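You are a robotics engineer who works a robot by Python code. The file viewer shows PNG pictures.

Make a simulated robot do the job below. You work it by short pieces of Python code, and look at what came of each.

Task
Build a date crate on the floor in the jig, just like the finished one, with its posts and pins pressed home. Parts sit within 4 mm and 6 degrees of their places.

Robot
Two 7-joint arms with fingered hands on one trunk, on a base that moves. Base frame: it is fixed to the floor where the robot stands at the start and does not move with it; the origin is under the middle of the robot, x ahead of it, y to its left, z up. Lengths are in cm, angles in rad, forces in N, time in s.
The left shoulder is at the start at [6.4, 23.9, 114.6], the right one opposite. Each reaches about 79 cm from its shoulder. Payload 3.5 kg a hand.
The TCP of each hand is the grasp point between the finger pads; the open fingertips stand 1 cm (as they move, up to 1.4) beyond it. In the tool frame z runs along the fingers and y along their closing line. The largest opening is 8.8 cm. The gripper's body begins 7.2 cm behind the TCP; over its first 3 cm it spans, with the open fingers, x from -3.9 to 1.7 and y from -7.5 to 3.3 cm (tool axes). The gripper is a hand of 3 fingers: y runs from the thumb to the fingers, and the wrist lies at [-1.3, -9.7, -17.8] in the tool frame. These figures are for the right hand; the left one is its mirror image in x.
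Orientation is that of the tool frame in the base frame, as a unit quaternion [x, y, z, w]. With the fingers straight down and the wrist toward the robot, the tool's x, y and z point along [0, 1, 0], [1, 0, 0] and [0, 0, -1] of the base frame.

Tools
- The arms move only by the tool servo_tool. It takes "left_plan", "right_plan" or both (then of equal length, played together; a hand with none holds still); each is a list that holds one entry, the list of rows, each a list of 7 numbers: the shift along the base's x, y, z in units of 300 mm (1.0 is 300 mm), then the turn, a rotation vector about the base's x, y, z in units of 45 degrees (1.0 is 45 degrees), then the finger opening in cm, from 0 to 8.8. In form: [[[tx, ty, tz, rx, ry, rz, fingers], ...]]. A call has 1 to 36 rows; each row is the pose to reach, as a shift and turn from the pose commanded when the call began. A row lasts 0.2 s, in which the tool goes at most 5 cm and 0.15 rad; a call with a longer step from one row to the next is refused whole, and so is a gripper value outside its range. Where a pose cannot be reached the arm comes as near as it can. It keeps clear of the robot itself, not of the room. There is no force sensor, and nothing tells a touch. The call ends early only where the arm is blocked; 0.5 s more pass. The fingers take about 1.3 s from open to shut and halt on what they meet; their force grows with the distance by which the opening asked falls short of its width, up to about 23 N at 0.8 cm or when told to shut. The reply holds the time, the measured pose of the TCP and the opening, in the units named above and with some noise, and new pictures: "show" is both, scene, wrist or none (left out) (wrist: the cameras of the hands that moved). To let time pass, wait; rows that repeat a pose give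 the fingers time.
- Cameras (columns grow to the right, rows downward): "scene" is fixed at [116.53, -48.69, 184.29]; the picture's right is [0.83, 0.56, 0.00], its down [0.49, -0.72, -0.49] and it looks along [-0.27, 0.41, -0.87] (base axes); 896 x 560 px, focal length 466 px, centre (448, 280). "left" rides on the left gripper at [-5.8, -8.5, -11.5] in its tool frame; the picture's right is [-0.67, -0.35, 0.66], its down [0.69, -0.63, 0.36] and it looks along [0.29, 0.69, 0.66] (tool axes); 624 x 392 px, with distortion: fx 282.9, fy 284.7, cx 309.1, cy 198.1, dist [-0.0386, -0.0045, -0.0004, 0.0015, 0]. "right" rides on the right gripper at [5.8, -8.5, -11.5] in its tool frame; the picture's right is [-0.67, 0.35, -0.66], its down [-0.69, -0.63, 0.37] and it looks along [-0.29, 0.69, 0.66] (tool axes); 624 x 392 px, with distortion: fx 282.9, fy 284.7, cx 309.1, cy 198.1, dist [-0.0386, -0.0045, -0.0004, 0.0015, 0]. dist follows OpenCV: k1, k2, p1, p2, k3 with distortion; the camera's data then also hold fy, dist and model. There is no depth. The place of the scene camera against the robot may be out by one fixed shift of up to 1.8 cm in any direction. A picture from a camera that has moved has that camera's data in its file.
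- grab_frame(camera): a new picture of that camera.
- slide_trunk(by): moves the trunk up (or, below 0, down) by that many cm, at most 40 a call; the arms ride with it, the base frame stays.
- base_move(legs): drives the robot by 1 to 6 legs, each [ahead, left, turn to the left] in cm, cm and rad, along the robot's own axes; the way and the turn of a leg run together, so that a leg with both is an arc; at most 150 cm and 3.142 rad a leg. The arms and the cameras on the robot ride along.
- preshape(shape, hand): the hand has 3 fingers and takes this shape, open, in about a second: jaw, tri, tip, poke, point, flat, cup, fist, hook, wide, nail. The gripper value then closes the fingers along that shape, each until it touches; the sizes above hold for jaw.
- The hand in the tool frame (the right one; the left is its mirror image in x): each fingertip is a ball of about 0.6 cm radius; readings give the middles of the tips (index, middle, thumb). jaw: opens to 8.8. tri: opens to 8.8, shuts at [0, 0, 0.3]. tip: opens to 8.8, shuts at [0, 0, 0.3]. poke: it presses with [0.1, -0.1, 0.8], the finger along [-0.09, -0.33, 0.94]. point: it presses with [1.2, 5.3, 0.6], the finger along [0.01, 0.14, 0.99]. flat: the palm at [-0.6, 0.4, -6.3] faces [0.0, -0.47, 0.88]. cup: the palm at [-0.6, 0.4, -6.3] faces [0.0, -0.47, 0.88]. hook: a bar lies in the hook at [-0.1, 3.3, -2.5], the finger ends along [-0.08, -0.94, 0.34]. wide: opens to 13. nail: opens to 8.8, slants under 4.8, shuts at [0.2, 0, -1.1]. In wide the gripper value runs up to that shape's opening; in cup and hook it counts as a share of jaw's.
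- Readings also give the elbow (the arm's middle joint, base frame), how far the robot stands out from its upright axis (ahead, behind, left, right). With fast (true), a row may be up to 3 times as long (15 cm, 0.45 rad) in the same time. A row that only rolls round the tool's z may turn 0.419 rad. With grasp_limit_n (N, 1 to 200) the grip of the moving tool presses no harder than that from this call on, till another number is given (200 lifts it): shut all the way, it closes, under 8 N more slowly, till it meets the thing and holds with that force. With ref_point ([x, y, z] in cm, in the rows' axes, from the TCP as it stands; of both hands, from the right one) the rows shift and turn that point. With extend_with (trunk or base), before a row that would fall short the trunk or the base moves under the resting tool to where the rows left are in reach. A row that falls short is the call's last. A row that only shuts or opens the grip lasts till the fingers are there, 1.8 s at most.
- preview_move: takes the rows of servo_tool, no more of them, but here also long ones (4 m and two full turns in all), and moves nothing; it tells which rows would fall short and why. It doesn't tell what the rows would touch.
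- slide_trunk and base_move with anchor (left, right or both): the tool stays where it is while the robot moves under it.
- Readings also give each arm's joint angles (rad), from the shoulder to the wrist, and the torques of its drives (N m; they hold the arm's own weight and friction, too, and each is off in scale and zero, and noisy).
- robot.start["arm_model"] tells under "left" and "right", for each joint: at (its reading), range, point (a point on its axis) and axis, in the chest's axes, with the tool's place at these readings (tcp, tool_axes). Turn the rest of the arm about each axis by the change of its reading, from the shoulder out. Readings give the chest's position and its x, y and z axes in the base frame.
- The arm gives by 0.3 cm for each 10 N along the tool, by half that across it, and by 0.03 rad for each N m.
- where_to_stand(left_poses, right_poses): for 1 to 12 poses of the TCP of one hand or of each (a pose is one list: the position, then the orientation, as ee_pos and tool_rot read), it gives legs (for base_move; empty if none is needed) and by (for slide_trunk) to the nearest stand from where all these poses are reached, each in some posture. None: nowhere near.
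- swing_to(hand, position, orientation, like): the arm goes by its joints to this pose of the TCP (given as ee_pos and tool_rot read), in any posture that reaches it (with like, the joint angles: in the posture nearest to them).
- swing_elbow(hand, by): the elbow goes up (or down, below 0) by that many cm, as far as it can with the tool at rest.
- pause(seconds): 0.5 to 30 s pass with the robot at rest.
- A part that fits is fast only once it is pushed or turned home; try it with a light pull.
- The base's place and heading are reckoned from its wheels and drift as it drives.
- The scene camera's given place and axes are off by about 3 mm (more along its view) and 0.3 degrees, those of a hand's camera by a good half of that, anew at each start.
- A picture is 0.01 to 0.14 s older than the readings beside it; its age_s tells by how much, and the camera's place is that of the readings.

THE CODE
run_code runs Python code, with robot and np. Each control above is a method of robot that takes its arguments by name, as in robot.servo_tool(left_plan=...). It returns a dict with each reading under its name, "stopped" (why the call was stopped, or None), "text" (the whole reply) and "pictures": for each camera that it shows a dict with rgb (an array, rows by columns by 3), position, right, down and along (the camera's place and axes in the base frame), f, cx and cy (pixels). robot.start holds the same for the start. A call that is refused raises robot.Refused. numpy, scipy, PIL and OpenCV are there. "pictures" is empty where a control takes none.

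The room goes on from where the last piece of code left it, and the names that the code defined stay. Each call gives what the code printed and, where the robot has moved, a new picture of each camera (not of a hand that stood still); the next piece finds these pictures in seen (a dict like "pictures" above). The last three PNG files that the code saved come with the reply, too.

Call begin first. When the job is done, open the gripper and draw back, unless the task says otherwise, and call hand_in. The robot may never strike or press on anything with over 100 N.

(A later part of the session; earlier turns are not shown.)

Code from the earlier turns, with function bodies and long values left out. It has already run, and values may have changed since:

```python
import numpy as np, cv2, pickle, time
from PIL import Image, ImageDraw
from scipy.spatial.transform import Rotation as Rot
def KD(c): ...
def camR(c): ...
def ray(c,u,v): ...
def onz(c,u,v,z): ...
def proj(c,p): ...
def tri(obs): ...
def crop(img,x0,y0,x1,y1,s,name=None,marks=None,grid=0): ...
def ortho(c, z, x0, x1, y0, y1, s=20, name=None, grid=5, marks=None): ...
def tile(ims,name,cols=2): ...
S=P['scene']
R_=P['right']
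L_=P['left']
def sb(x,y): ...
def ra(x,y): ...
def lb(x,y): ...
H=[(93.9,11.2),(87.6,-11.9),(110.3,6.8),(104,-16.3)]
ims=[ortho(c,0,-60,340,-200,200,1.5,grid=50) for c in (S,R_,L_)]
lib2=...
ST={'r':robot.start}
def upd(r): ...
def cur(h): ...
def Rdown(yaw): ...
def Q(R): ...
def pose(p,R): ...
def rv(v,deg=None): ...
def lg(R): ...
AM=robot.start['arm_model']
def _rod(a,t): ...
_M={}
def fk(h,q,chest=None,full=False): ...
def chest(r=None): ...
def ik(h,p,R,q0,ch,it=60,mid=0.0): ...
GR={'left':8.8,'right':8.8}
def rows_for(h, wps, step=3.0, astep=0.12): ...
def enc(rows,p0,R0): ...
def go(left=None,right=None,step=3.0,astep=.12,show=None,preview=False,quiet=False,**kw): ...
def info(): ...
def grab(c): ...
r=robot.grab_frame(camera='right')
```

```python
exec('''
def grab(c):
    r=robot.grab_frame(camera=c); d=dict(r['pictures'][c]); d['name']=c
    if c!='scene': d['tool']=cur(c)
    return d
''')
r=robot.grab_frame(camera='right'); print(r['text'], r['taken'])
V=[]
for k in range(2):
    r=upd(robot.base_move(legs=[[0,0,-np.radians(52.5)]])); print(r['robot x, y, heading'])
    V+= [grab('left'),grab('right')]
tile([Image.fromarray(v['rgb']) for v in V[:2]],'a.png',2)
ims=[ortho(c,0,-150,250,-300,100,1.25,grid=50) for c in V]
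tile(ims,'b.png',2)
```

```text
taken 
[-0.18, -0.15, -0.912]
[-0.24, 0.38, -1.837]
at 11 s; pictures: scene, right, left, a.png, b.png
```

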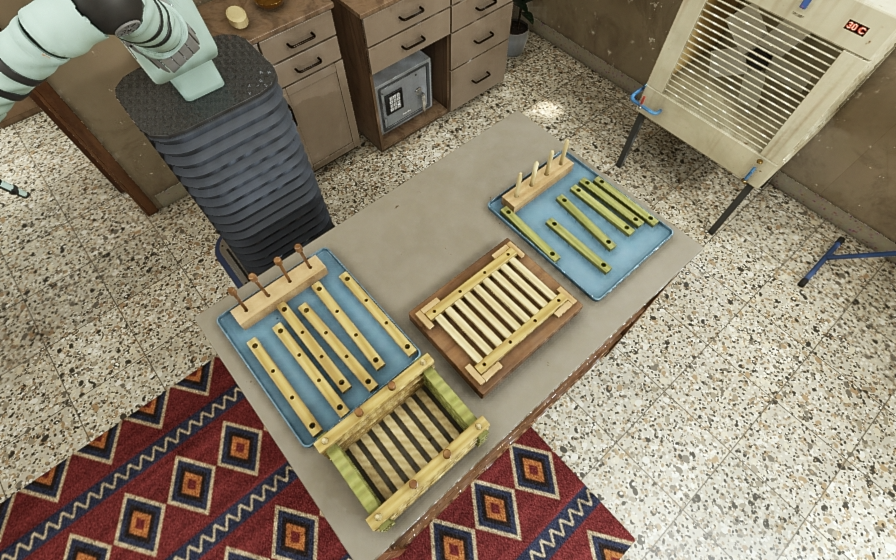

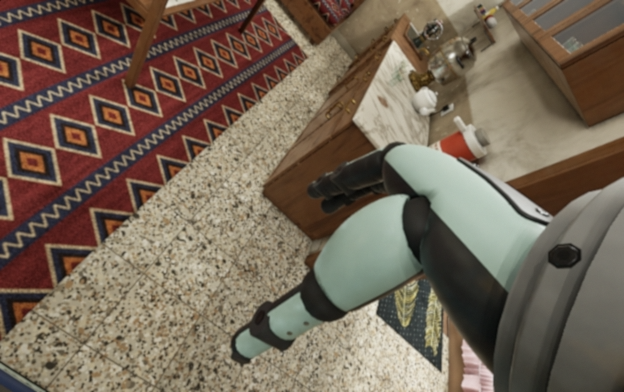

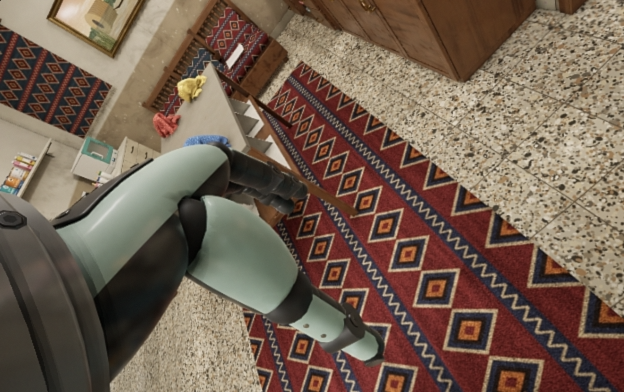

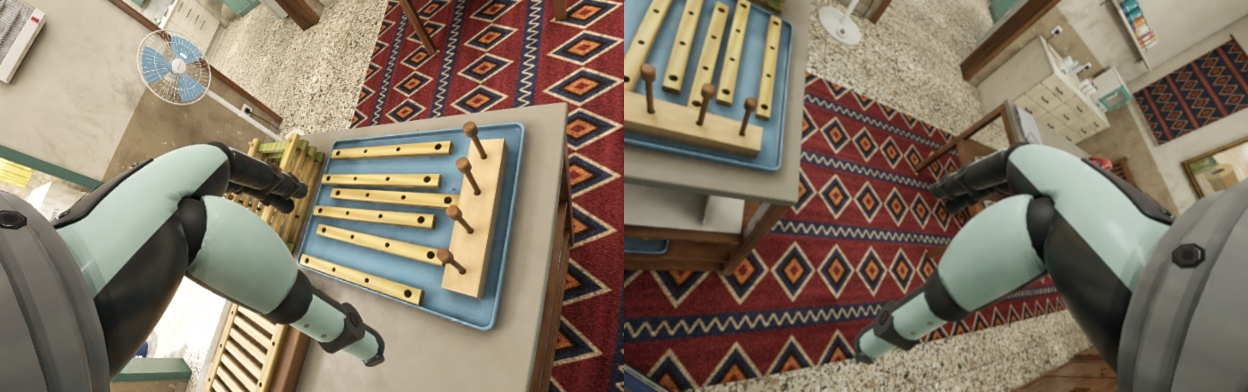

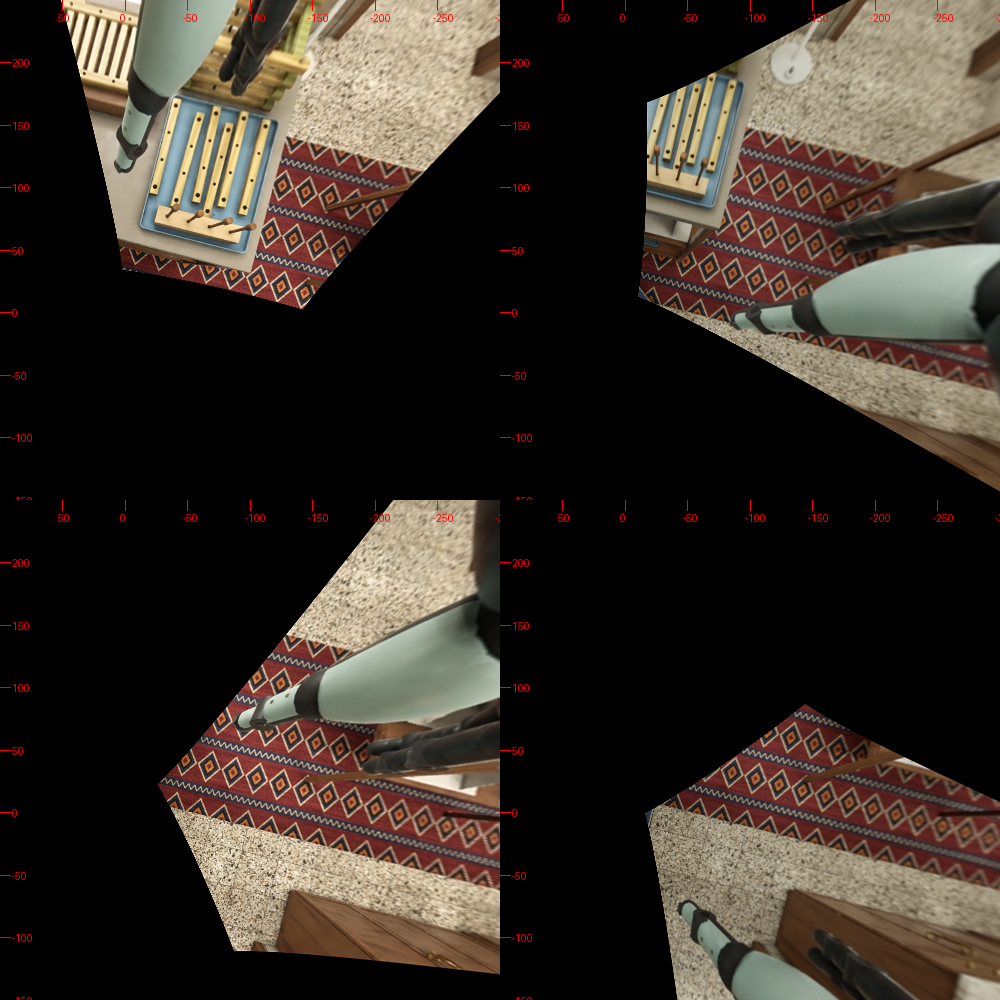

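```python
TH=np.radians(-15.1)
U=np.array([np.cos(TH),np.sin(TH),0]); Vv=np.array([-np.sin(TH),np.cos(TH),0]); Z=np.array([0,0,1.])
def W(u,v,z=0): return U*u+Vv*v+Z*z
def T(p): p=np.asarray(p); return np.stack([p@U,p@Vv,p@Z],-1)
def leg_to(u,v):
    x,y,h=ST['r']['robot x, y, heading']; d=W(u,v)[:2]-[x,y]
    return [float(d[0]*np.cos(h)+d[1]*np.sin(h)),float(-d[0]*np.sin(h)+d[1]*np.cos(h)),0.]
def turn_to(deg):
    h=ST['r']['robot x, y, heading'][2]; d=(TH+np.radians(deg)-h+np.pi)%(2*np.pi)-np.pi
    return [0.,0.,float(d)]
def where():
    x,y,h=ST['r']['robot x, y, heading']; print('robot u,v',T([x,y,0])[:2],'heading %.1f'%((np.degrees(h-TH)+180)%360-180))
def drive(*legs):
    r=upd(robot.base_move(legs=list(legs))); where(); return r
drive(leg_to(0,-80)); drive(turn_to(0))
V=[grab('left'),grab('right')]
tile([ortho(c,0,-50,300,-250,100,1.7,grid=50) for c in V],'b.png',2)
```

```text
robot u,v [  0.924 -79.66 ] heading -88.8
robot u,v [  1.33  -79.861] heading -1.1
at 21 s; pictures: scene, right, left, b.png
```

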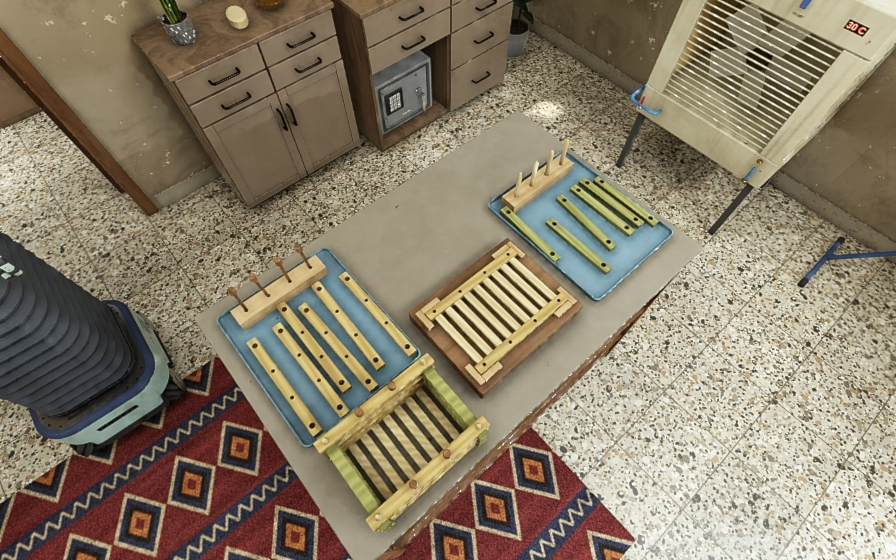

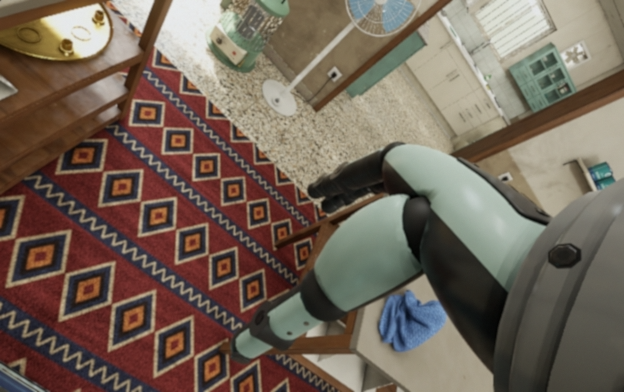

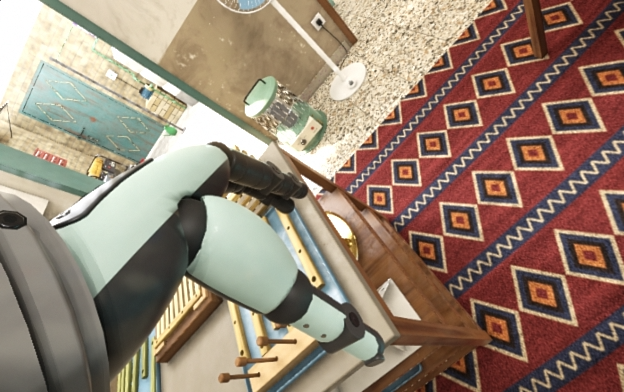

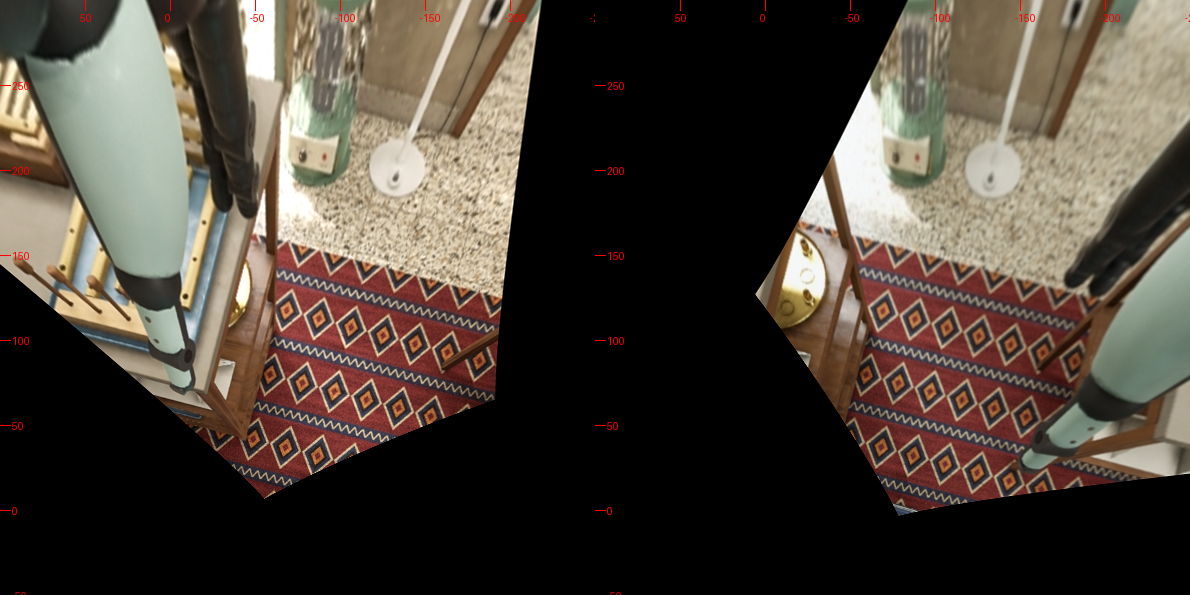

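```python
print([T(onz(S,*uv,0)) for uv in [(78,452),(178,402)]],[T(onz(S,*uv,22)) for uv in [(32,425),(172,372),(125,445),(150,425)]])
drive(leg_to(70,-80)); drive(leg_to(138,-80)); drive(turn_to(90)); drive(leg_to(160,-75))
info()
```

```text
[array([  12.096, -102.653,    0.   ]), array([ 19.008, -65.973,   0.   ])] [array([   6.547, -101.067,   22.   ]), array([ 20.117, -56.969,  22.   ]), array([ 33.61 , -79.745,  22.   ]), array([ 32.813, -70.727,  22.   ])]
robot u,v [ 68.998 -80.329] heading -1.2
robot u,v [135.564 -80.701] heading -1.5
robot u,v [135.469 -80.582] heading 89.4
robot u,v [159.936 -75.099] heading 89.6
left_ee_pos [114.29, -63.03, 116.33]
left_joint angles [-0.248, 2.318, 0.175, 2.035, 1.906, -0.66, 0.899]
left_elbow [92.96, -93.17, 144.53]
right_ee_pos [149.16, -76.49, 120.12]
right_joint angles [2.204, 0.803, -1.618, 2.077, -2.138, 1.567, -1.84]
right_elbow [171.2, -95.78, 145.93]
trunk travel left (down, up) [-32.4, 13.0]
robot x, y, heading [134.85, -114.17, 1.3]
stands out [50.2, 26.2, 50.8, 38.9]
chest position [137.14, -116.26, 125.19]
chest axes [[0.2646, 0.9631, -0.0486], [-0.9638, 0.2659, 0.0201], [0.0323, 0.0416, 0.9986]]
at 35 s; pictures: scene, right, left
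```

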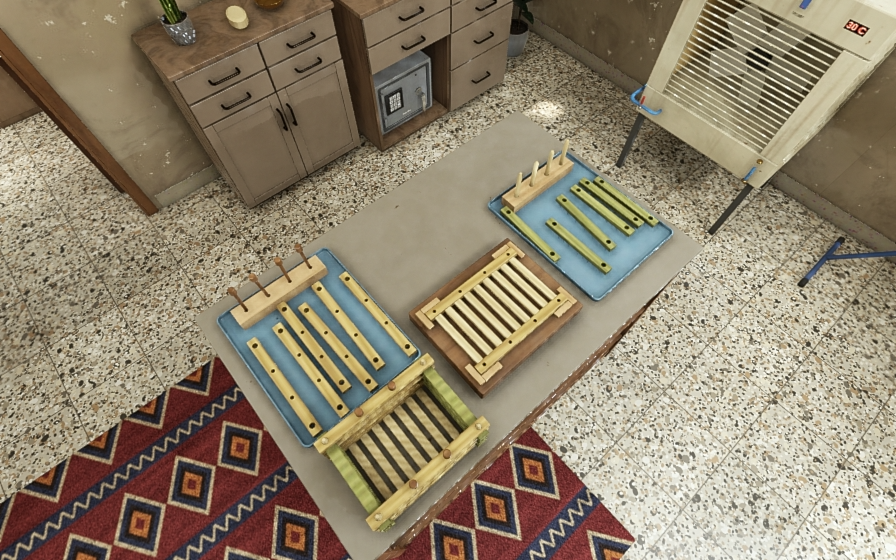

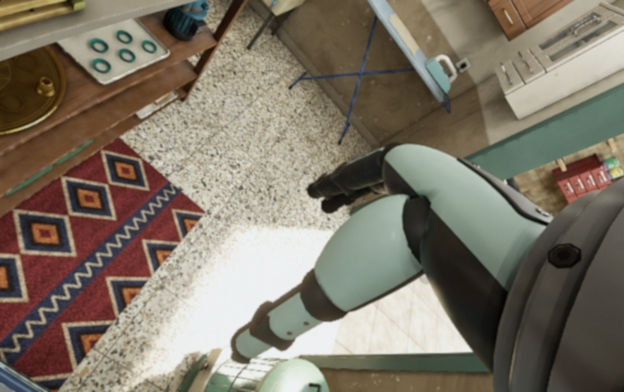

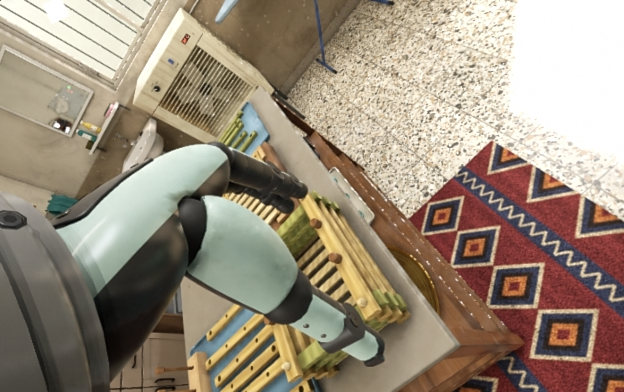

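```python
drive(leg_to(161,22)); drive(turn_to(180))
V=[grab('left'),grab('right'),grab('scene')]
info()
```

```text
robot u,v [160.579  20.406] heading 90.4
robot u,v [160.904  20.659] heading 177.5
left_ee_pos [108.77, -41.24, 116.2]
left_joint angles [-0.311, 2.388, 0.223, 2.023, 1.906, -0.627, 0.937]
left_elbow [137.06, -61.4, 145.48]
right_ee_pos [123.69, -6.99, 119.94]
right_joint angles [2.178, 0.846, -1.627, 2.089, -2.145, 1.541, -1.855]
right_elbow [143.71, 15.84, 145.54]
trunk travel left (down, up) [-32.4, 13.0]
robot x, y, heading [160.73, -21.97, 2.835]
stands out [49.8, 26.4, 51.1, 38.5]
chest position [163.17, -22.28, 125.07]
chest axes [[-0.9518, 0.3043, -0.0389], [-0.3048, -0.9524, 0.0073], [-0.0348, 0.0188, 0.9992]]
at 46 s; pictures: scene, right, left
```

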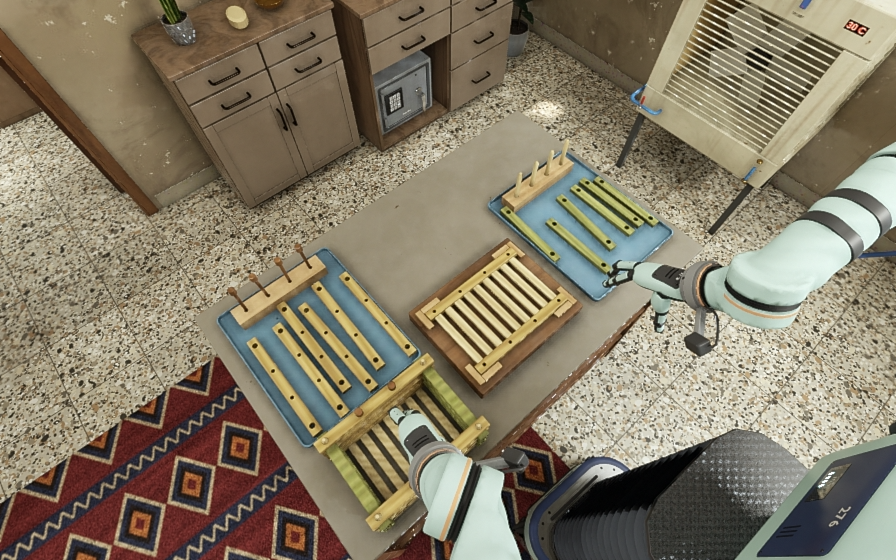

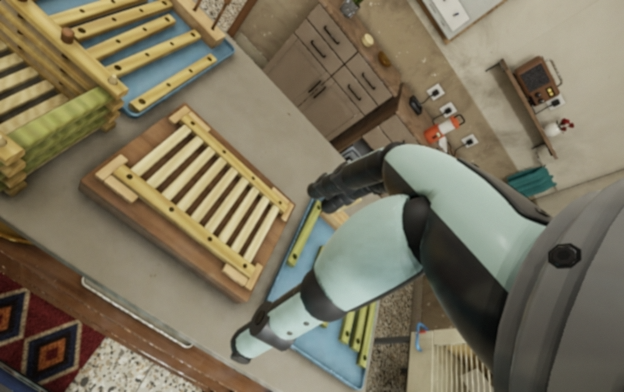

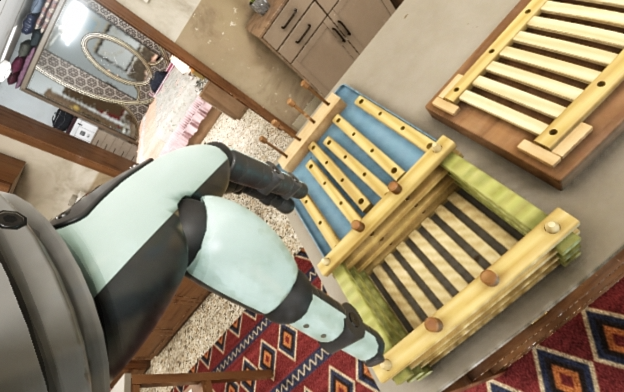

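```python
Lc,Rc,S1=V
crop(Rc,0,0,310,310,3.6,'a.png',grid=20)
crop(Lc,300,0,624,392,3,'b.png',grid=20)
```

```text
at 46 s; pictures: a.png, b.png
```

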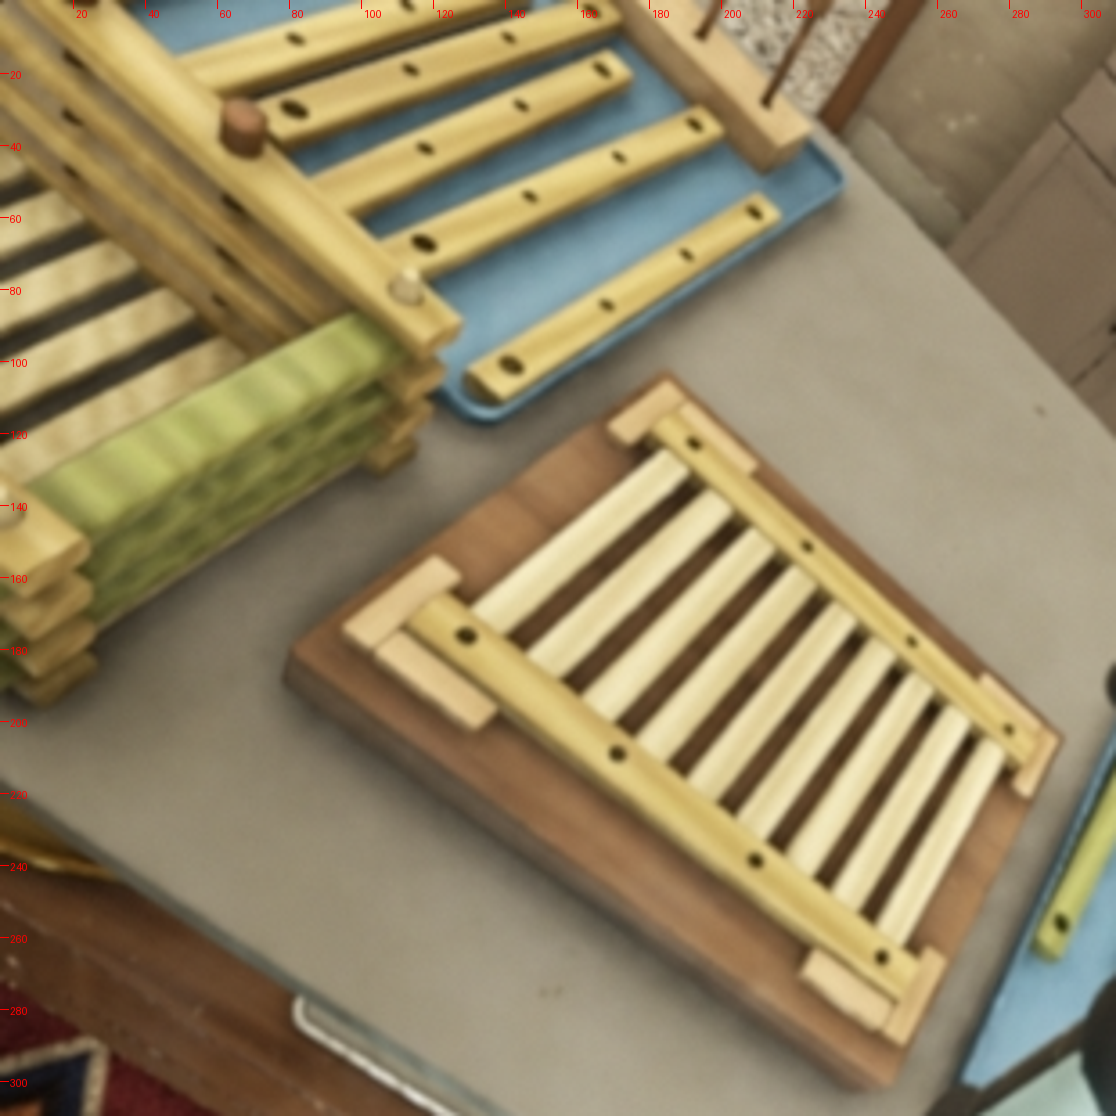

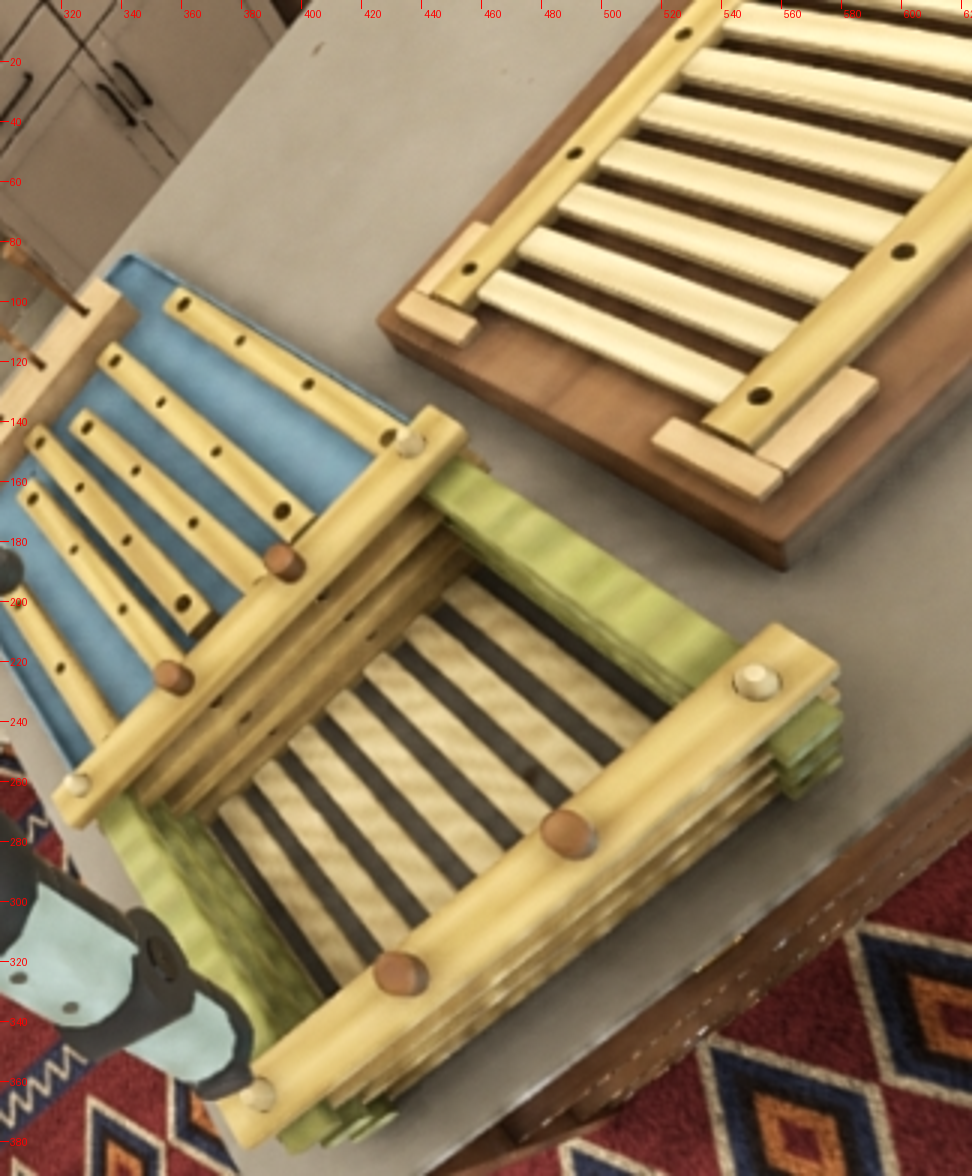

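```python
lib3 = r'''
FR={'R':rv([0,0,1],180-15.1),'t':np.array([98.95,-2.6,0.])}   # work -> base
CAL={'left':np.zeros(6),'right':np.zeros(6)}; CF={'left':np.zeros(3),'right':np.zeros(3)}
SC={}
def b2w(p): return (np.asarray(p,float)-FR['t'])@FR['R']
def w2b(p): return np.asarray(p,float)@FR['R'].T+FR['t']
def curb(h):
    r=ST['r']; return np.array(r[h+'_ee_pos'],float), Rot.from_quat(r[h+'_tool_rot']).as_matrix()
def cur(h):
    p,R=curb(h); return b2w(p),FR['R'].T@R
def chest(r=None):
    r=r or ST['r']; return b2w(r['chest position']),FR['R'].T@np.array(r['chest axes'],float).T
def enc(rows,p0,R0): return [[float(a) for a in np.r_[FR['R']@(p-p0)/30,FR['R']@lg(R@R0.T)/(np.pi/4),g]] for p,R,g in rows]
def mkcam(raw,cal=None,cf=None,fr=None):
    fr=fr or FR; c=dict(raw); c['raw']=raw; n=raw['name']
    if n=='scene' and SC:
        c.update(SC); return c
    p=(np.array(raw['position'])-fr['t'])@fr['R']; R=fr['R'].T@camR(raw)
    if n!='scene':
        k=CAL[n] if cal is None else cal; f=CF[n] if cf is None else cf
        p=p+R@k[:3]; R=R@rv(k[3:])
        c['f']=raw['f']*(1+f[0]); c['fy']=raw['fy']*(1+f[0]); c['cx']=raw['cx']+f[1]; c['cy']=raw['cy']+f[2]
        c['tool']=((raw['toolb'][0]-fr['t'])@fr['R'],fr['R'].T@raw['toolb'][1])
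    c['position']=p; c['right'],c['down'],c['along']=R.T
    return c
def grab(n,k=1):
    ds=[robot.grab_frame(camera=n)['pictures'][n] for i in range(k)]
    d=dict(ds[0]); d['name']=n
    if k>1:
        d['rgb']=np.round(np.mean([a['rgb'] for a in ds],0)).astype(np.uint8)
        for key in ('position','right','down','along'): d[key]=np.mean([a[key] for a in ds],0)
    if n!='scene': d['toolb']=curb(n)
    return mkcam(d)
def rpose():
    x,y,h=ST['r']['robot x, y, heading']; p=b2w([x,y,0]); d=FR['R'].T@[np.cos(h),np.sin(h),0]
    return p[0],p[1],np.degrees(np.arctan2(d[1],d[0]))
def where(): print('robot at X %.1f Y %.1f heading %.1f'%rpose())
def leg_to(X,Y):
    x,y,h=rpose(); h=np.radians(h); d=np.array([X-x,Y-y])
    return [float(d[0]*np.cos(h)+d[1]*np.sin(h)),float(-d[0]*np.sin(h)+d[1]*np.cos(h)),0.]
def turn_to(deg): return [0.,0.,float(np.radians((deg-rpose()[2]+180)%360-180))]
def drive(*legs,**kw):
    r=upd(robot.base_move(legs=list(legs),**kw)); where(); return r
def info():
    r=ST['r']; where(); print('chest',chest()[0],'trunk',r['trunk travel left (down, up)'],'out',r['stands out'])
    for h in ('left','right'):
        p,R=cur(h); print(h,p,'y',R[:,1],'z',R[:,2],'elbow',b2w(r[h+'_elbow']),'q',r[h+'_joint angles'],'grip',r[h+'_grip_width'],r[h+'_shape'])
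def swing(h,p,R,like=None):
    a=dict(hand=h,position=[float(x) for x in w2b(p)],orientation=Q(FR['R']@R))
    if like is not None: a['like']=[float(x) for x in like]
    r=upd(robot.swing_to(**a)); pp,RR=cur(h); print(h,'swung',pp,'err',np.round(pp-p,2),'q',r[h+'_joint angles']); return r
def blob(c,p,rad=0.45,srch=0.5,dbg=False):
    # dark round hole near the point p (on a level face); returns its pixel
    s=25; w=rad+srch+.5
    a=ortho(c,p[2],p[0]-w,p[0]+w,p[1]-w,p[1]+w,s,grid=0).astype(np.float32)
    g=a[...,0]*.5+a[...,1]*.5; n=g.shape[0]
    yy,xx=np.mgrid[:g.shape[0],:g.shape[1]]
    k=int((rad+.3)*s); ky,kx=np.mgrid[-k:k+1,-k:k+1]; kr=np.hypot(kx,ky)/s
    inn=(kr<rad*.8).astype(np.float32); out=((kr>rad+.05)&(kr<rad+.3)).astype(np.float32)
    sc=cv2.filter2D(g,-1,out/out.sum()-inn/inn.sum())
    c0=w*s-.5; sc[np.hypot(xx-c0,yy-c0)>srch*s]=-1e9
    i,j=np.unravel_index(sc.argmax(),sc.shape); best=sc[i,j]
    for it in range(3):
        r=np.hypot(xx-j,yy-i)/s; hi=np.percentile(g[(r>rad+.1)&(r<rad+.35)],40); lo=np.median(g[r<rad*.6])
        if hi-lo<8: return None
        wt=np.clip(((hi+lo)/2-g)/(.4*(hi-lo))+.5,0,1)*(r<rad+.25)
        if wt.sum()<1: return None
        i=(wt*yy).sum()/wt.sum(); j=(wt*xx).sum()/wt.sum()
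    q=np.array([p[0]+w-(i+.5)/s,p[1]+w-(j+.5)/s,p[2]])
    return dict(uv=proj(c,q),p=q,d=2*np.sqrt(wt.sum()/np.pi)/s,con=(hi-lo)/max(hi,1),score=best)
'''
open('lib3.py','w').write(lib3); exec(lib3)
S0=dict(S); S0['name']='scene'; S0=mkcam(S0)
JH=np.array([[x,y,86.0] for x in (-8.5,8.5) for y in (12,4,-4,-12)])
Lc,Rc=grab('left',3),grab('right',3)
for c in (S0,Lc,Rc):
    print(c['name'],c['position'])
    for p in JH:
        b=blob(c,p,.4,1.0)
        if b: print(p,b['p'],'%.2f %.2f %.0f'%(b['d'],b['con'],b['score']))
tile([ortho(c,86,-16,16,-20,20,14,marks=JH) for c in (S0,Lc,Rc)],'a.png',3); info()
```

```text
scene [-28.98   39.919 184.29 ]
[-8.5 12.  86. ] [-8.459 11.742 86.   ] 0.73 0.87 148
[-8.5  4.  86. ] [-8.443  3.73  86.   ] 0.72 0.80 141
[-8.5 -4.  86. ] [-8.443 -4.287 86.   ] 0.73 0.81 141
[ -8.5 -12.   86. ] [ -8.457 -12.3    86.   ] 0.73 0.83 144
[ 8.5 12.  86. ] [ 8.603 11.743 86.   ] 0.72 0.79 137
[ 8.5  4.  86. ] [ 8.612  3.729 86.   ] 0.73 0.78 137
[ 8.5 -4.  86. ] [ 8.576 -4.291 86.   ] 0.72 0.74 129
[  8.5 -12.   86. ] [  8.577 -12.297  86.   ] 0.74 0.77 133
left [-28.263  29.278 127.75 ]
[-8.5 12.  86. ] [-8.455 13.415 86.   ] 0.93 0.38 50
[-8.5  4.  86. ] [-8.273  4.7   86.   ] 1.05 0.54 94
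[ 8.5 12.  86. ] [ 9.556 11.82  86.   ] 0.89 0.23 37
right [-33.28    3.957 131.47 ]
[-8.5 12.  86. ] [-9.062 13.071 86.   ] 0.97 0.32 52
[-8.5  4.  86. ] [-8.829  4.349 86.   ] 1.07 0.33 58
[-8.5 -4.  86. ] [-8.765 -4.405 86.   ] 1.04 0.45 66
[ -8.5 -12.   86. ] [ -8.806 -13.147  86.   ] 0.95 0.30 50
[ 8.5 12.  86. ] [ 8.665 12.452 86.   ] 0.86 0.16 24
[  8.5 -12.   86. ] [  8.783 -11.496  86.   ] 0.88 0.19 27
robot at X -64.7 Y 2.6 heading -2.5
chest [-67.129   2.271 125.07 ] trunk [-32.4, 13.0] out [49.8, 26.4, 51.1, 38.5]
left [-19.547  34.748 116.2  ] y [ 0.999 -0.055 -0.003] z [-0.003  0.013 -1.   ] elbow [-52.112  46.842 145.48 ] q [-0.311, 2.388, 0.223, 2.023, 1.906, -0.627, 0.937] grip 8.75 jaw
right [-25.029  -2.206 119.94 ] y [ 0.999 -0.05   0.001] z [ 0.001  0.002 -1.   ] elbow [-38.411 -29.463 145.54 ] q [2.178, 0.846, -1.627, 2.089, -2.145, 1.541, -1.855] grip 8.72 jaw
at 46 s; pictures: a.png
```

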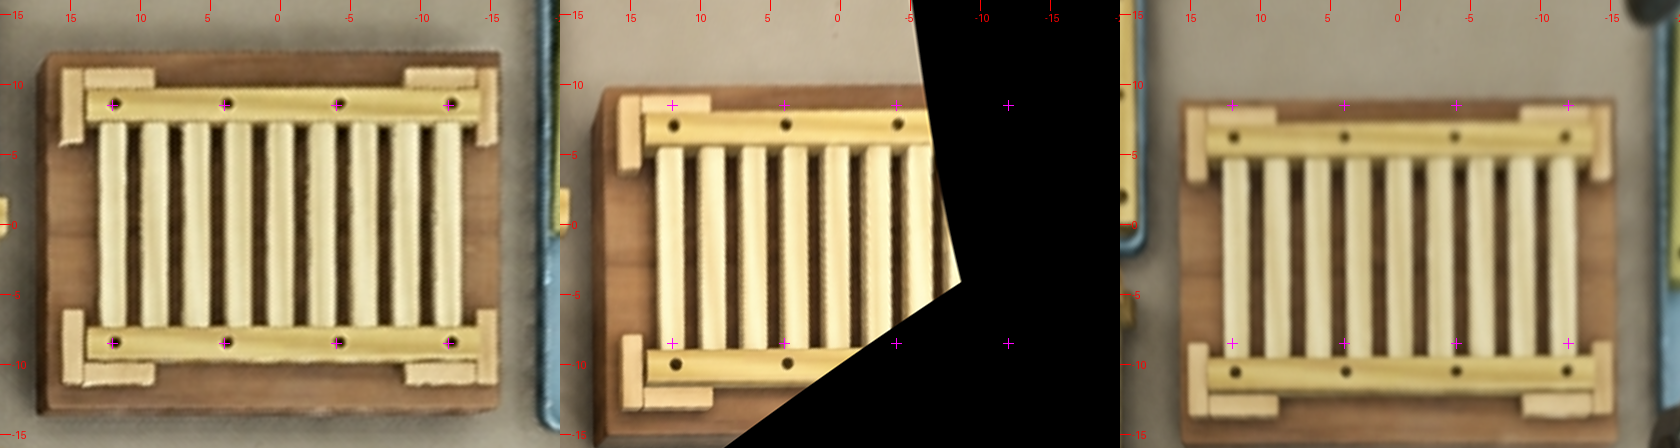

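```python
FR['t']=w2b([-1.7,0.2,0])
r=upd(robot.swing_elbow(hand='left',by=-25)); r=upd(robot.swing_elbow(hand='right',by=-25)); info()
go(right=[([-32,-12,112],rv([0,1,0],35)@Rdown(0))],preview=True)
```

```text
robot at X -63.0 Y 2.4 heading -2.6
chest [-65.212   1.995 124.76 ] trunk [-32.4, 13.0] out [49.8, 26.4, 56.8, 39.0]
left [-17.883  34.528 116.05 ] y [ 0.998 -0.055 -0.008] z [-0.007  0.013 -1.   ] elbow [-50.317  52.509 136.59 ] q [-1.105, 2.094, 1.225, 1.984, 1.77, -1.084, 1.084] grip 8.75 jaw
right [-23.232  -2.577 119.91 ] y [ 0.999 -0.05  -0.002] z [-0.002  0.004 -1.   ] elbow [-31.043 -30.402 131.6  ] q [1.651, 0.719, -1.014, 2.08, -2.789, 2.306, -2.382] grip 8.72 jaw
every row is in reach
right fingertips at the last pose, as now bent (base frame): [[130.6, 0.4, 109.1], [130.9, 1.7, 108.9], [138.5, -1.2, 114.8]]
at 49 s; pictures: scene
```

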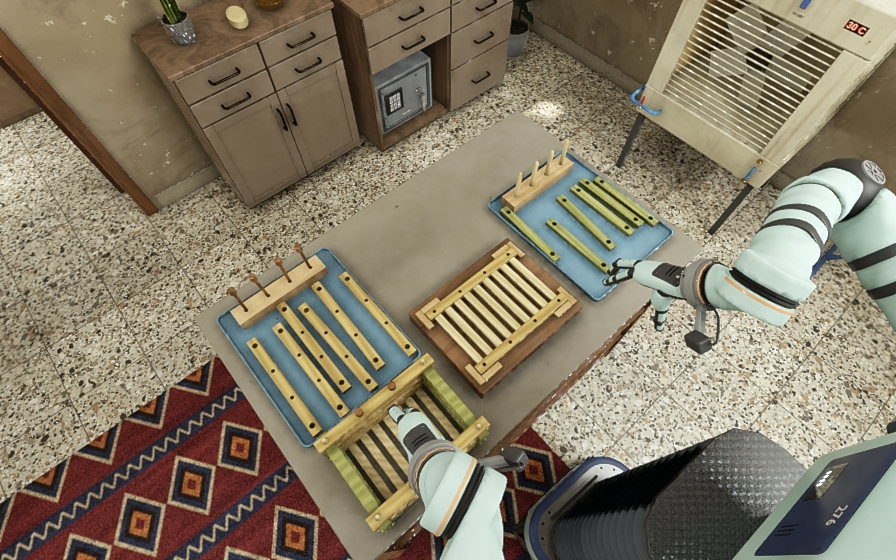

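```python
go(right=[([-28,-12,112],rv([0,1,0],35)@Rdown(0))]); info()
Rc=grab('right'); S1=grab('scene')
tile([ortho(Rc,z,-80,0,-45,45,7,grid=10) for z in (0,25)],'a.png',2)
crop(S1,480,400,760,560,4,'b.png',grid=20)
```

```text
right at [-27.7   -11.965 111.9  ] err [ 0.3   0.03 -0.1 ] deg 0.43 grip 8.72
robot at X -63.0 Y 2.4 heading -2.5
chest [-65.198   1.864 125.06 ] trunk [-32.4, 13.0] out [49.8, 26.4, 56.6, 47.6]
left [-17.877  34.467 116.22 ] y [ 0.999 -0.053 -0.002] z [-0.001  0.014 -1.   ] elbow [-50.557  52.631 137.54 ] q [-1.101, 2.101, 1.203, 1.983, 1.756, -1.065, 1.084] grip 8.75 jaw
right [-27.7   -11.965 111.9  ] y [ 0.823 -0.002 -0.568] z [-0.568  0.    -0.823] elbow [-35.006 -38.401 126.69 ] q [1.375, 0.944, -1.002, 2.012, -2.288, 2.164, -2.599] grip 8.72 jaw
at 51 s; pictures: scene, right, a.png, b.png
```

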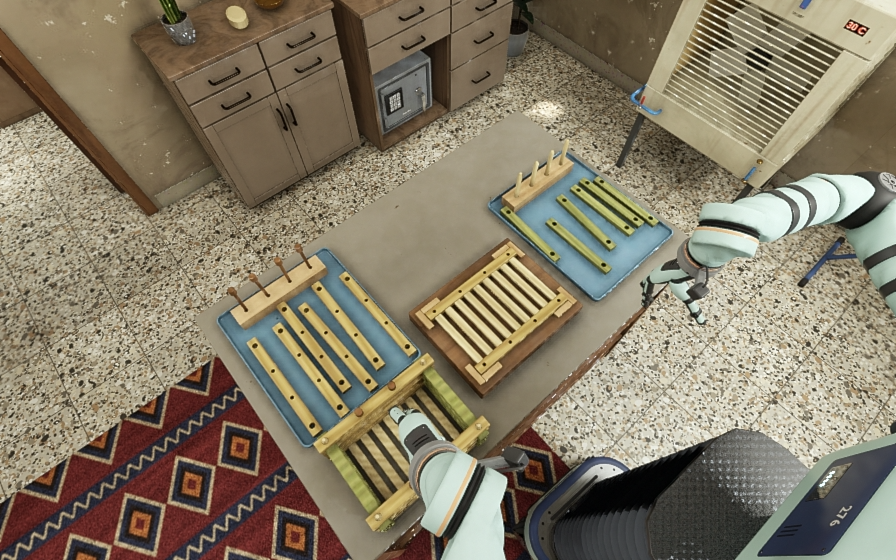

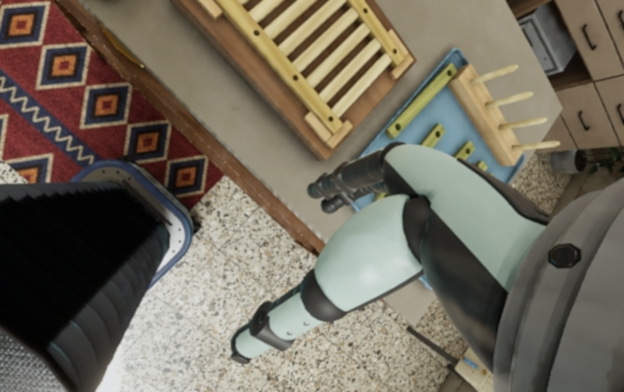

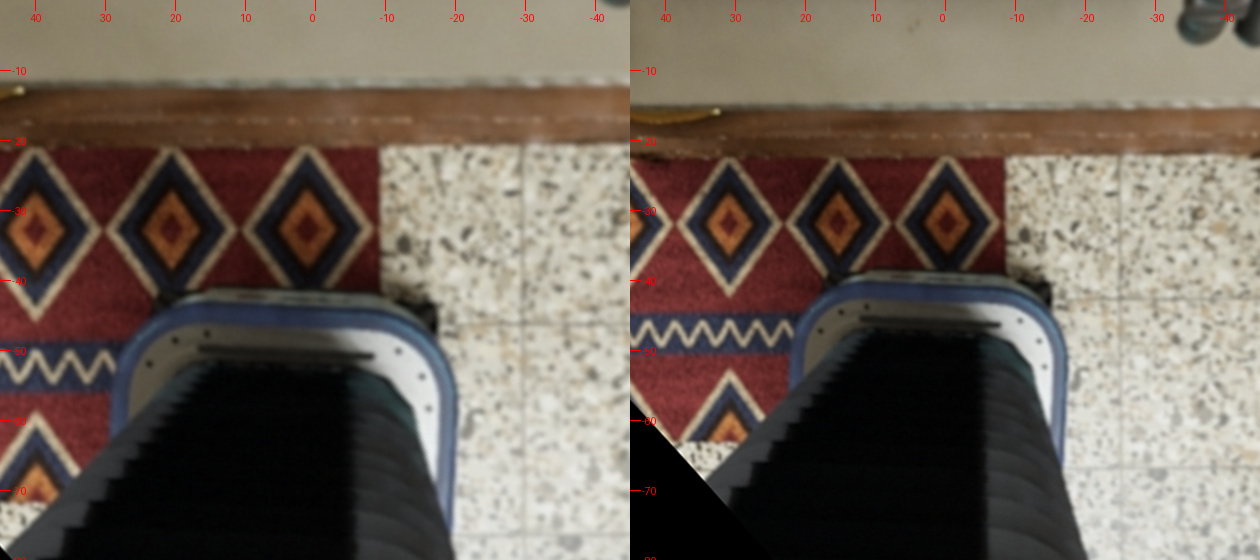

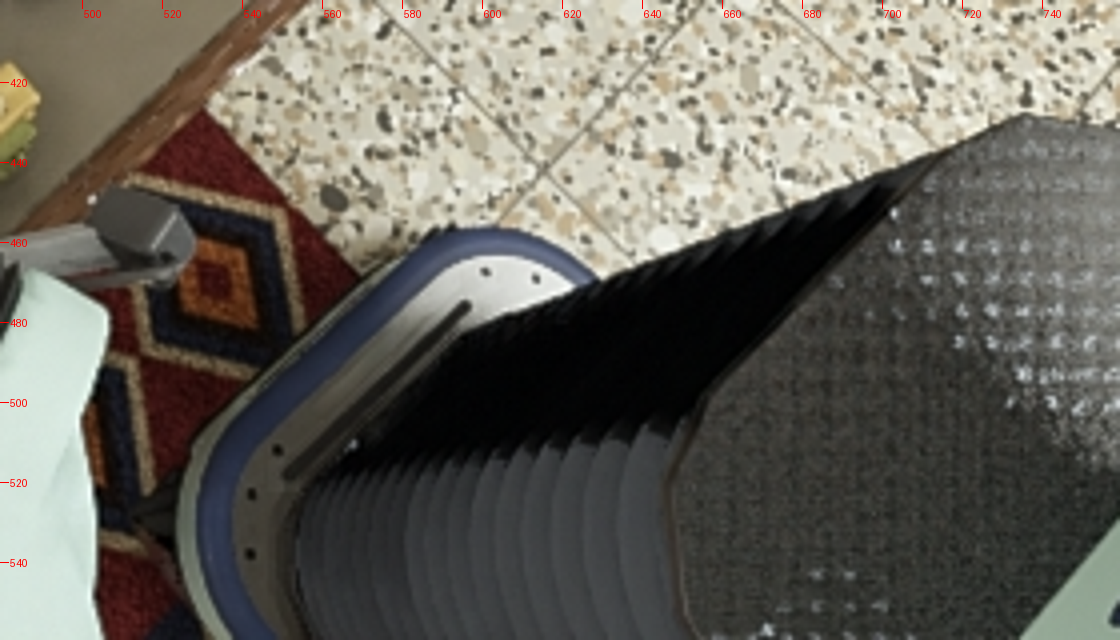

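```python
go(right=[([-25,-15,115],Rdown(0))])
drive(leg_to(-58,-8)); drive(turn_to(15)); drive(leg_to(-53.3,-8))
upd(robot.slide_trunk(by=-10)); info()
def marg(h,q):
    rg=_M[h][5]; return np.min(np.minimum(q-rg[:,0],rg[:,1]-q))
def iks(h,p,R,n=24,ch=None):
    ch=ch or chest(); rg=_M[h][5]; rs=np.random.RandomState(0); out=[]
    for k in range(n):
        q,e=ik(h,np.array(p,float),R,rs.uniform(rg[:,0]*.8,rg[:,1]*.8),ch,70,mid=.15)
        if e<.3 and not any(np.abs(q-o[1]).max()<.3 for o in out): out.append((marg(h,q),q,fk(h,q,ch,True)[2][3]))
    return sorted(out,key=lambda o:-o[0])
for p,yaw in [((21,-30,91),0),((8.5,12,95),20),((-8.5,-12,95),20),((0,-12,90),90)]:
    print(p,yaw)
    for o in iks('right',p,Rdown(yaw))[:4]: print('  %.2f'%o[0],o[1],o[2])
```

```text
right at [-25.197 -14.946 115.11 ] err [-0.2   0.05  0.11] deg 0.49 grip 8.72
robot at X -57.3 Y -7.7 heading -2.9
robot at X -57.5 Y -7.5 heading 15.2
robot at X -53.5 Y -8.0 heading 15.2
robot at X -53.5 Y -8.0 heading 15.2
chest [-52.235  -9.17  114.71 ] trunk [-22.1, 23.4] out [49.8, 26.3, 57.7, 52.5]
left [-20.447  35.814 106.32 ] y [ 0.967  0.254 -0.   ] z [-0.003  0.011 -1.   ] elbow [-57.368  44.361 125.37 ] q [-0.131, 1.957, 0.414, 2.15, 1.815, -1.143, 1.117] grip 8.75 jaw
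right [-12.276 -13.469 105.28 ] y [ 0.95   0.312 -0.006] z [-0.003 -0.01  -1.   ] elbow [-13.408 -42.631 115.82 ] q [1.377, 1.126, -0.761, 2.491, -2.752, 2.264, -2.478] grip 8.78 jaw
(21, -30, 91) 0
  1.23 [ 1.084  1.066 -0.776  1.278  1.277 -1.316  1.082] [-13.432 -45.833 107.837]
  1.23 [ 0.933  0.856 -0.335  1.269  1.098 -1.544  0.969] [-14.043 -43.013 102.111]
  1.00 [ 0.895  0.597  0.055  1.266  0.855 -1.714  0.791] [-14.467 -37.721  97.867]
  0.69 [ 0.977  0.291  0.499  1.272  0.479 -1.773  0.483] [-14.572 -29.594  96.428]
(8.5, 12, 95) 20
  0.70 [ 1.634  0.297 -1.216  1.01   1.324 -1.45   1.457] [-10.716 -19.226 112.7  ]
  0.60 [ 1.478  0.199 -0.867  1.004  1.089 -1.627  1.373] [-11.896 -18.321 108.172]
  0.49 [ 2.057  0.263 -2.073  1.009 -1.72   0.894 -2.177] [-13.138 -15.989 123.085]
  0.45 [ 1.749  0.327 -1.449  1.013 -2.408  1.311 -2.391] [-10.639 -19.097 115.832]
(-8.5, -12, 95) 20
  0.11 [ 0.811  0.702 -0.537  2.406  1.615 -2.562  2.062] [-16.204 -40.253  96.609]
  0.10 [ 0.979  0.912 -0.742  2.415  1.537 -2.248  2.062] [-13.758 -43.319 103.037]
  0.08 [ 1.624  1.178 -1.482  2.434 -2.751  1.626 -1.966] [-11.863 -44.019 119.165]
  0.03 [ 0.54  -0.371 -0.009  2.388  1.446  2.798  1.642] [-32.58  -16.084  88.532]
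(0, -12, 90) 90
  0.76 [ 0.934  0.967 -0.676  1.757  1.937 -1.416 -0.125] [-14.644 -45.184 103.296]
  0.74 [ 1.709  1.184 -1.814  1.773 -1.124  0.651  2.204] [-11.997 -43.938 120.22 ]
  0.64 [ 0.725  0.428 -0.062  1.744  1.847 -2.225  0.099] [-18.736 -35.057  92.071]
  0.35 [ 0.759  0.644 -0.265  1.746 -2.509  1.909  1.928] [-17.13  -39.887  95.274]
at 60 s; pictures: scene, right, left
```

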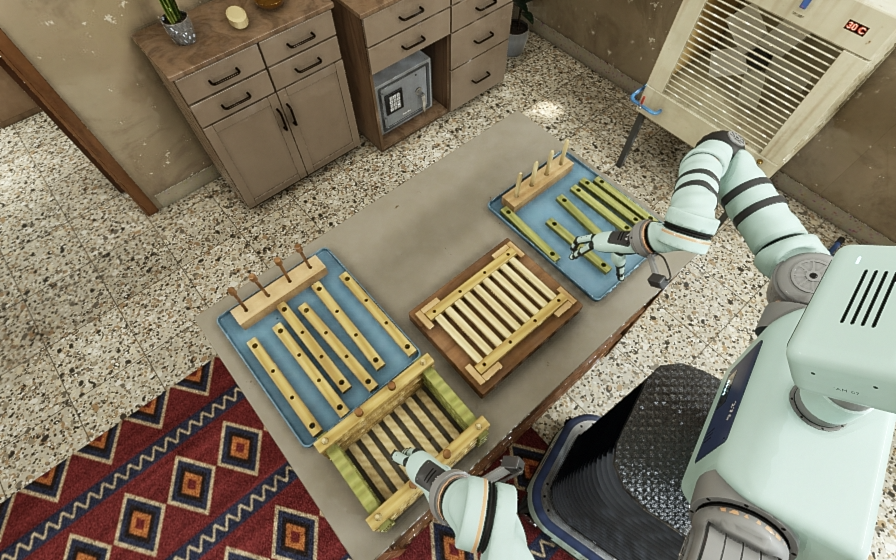

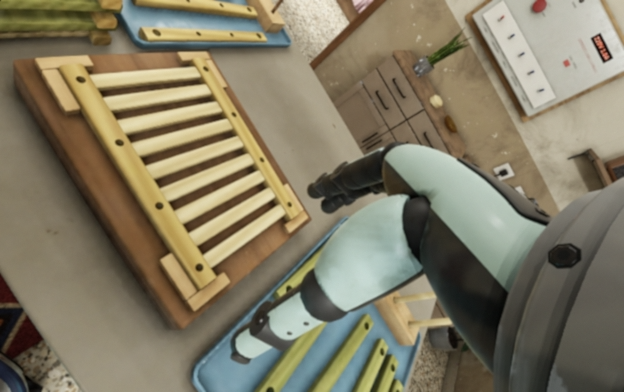

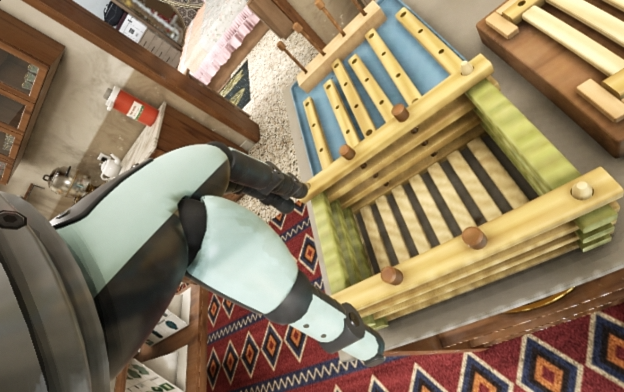

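```python
go(right=[([-3,-20,115],Rdown(20))])
q,e=ik('right',np.array([0,-22,115.]),Rdown(20),[0.9,1.0,-0.6,1.8,1.5,-1.4,0.8],chest(),mid=.15); print(q,e)
swing('right',[0,-22,115.],Rdown(20),q); info()
```

```text
right at [ -3.125 -19.897 114.68 ] err [-0.13  0.1  -0.32] deg 0.28 grip 8.78
[ 1.52   1.473 -0.746  2.056  2.067 -1.862  1.473] 0.0032594451263308465
right swung [  0.071 -21.955 114.88 ] err [ 0.07  0.04 -0.12] q [1.504, 1.471, -0.77, 2.018, 2.035, -1.819, 1.414]
robot at X -53.6 Y -8.0 heading 15.2
chest [-52.322  -9.194 114.47 ] trunk [-22.1, 23.4] out [54.5, 26.3, 57.7, 57.1]
left [-20.454  35.957 106.31 ] y [ 0.967  0.255 -0.001] z [-0.005  0.012 -1.   ] elbow [-57.368  44.361 125.37 ] q [-0.099, 1.962, 0.382, 2.149, 1.82, -1.14, 1.112] grip 8.75 jaw
right [  0.071 -21.955 114.88 ] y [ 0.939  0.343 -0.   ] z [ 0.002 -0.005 -1.   ] elbow [-19.061 -49.666 122.48 ] q [1.504, 1.471, -0.77, 2.018, 2.035, -1.819, 1.414] grip 8.79 jaw
at 67 s; pictures: scene, right
```

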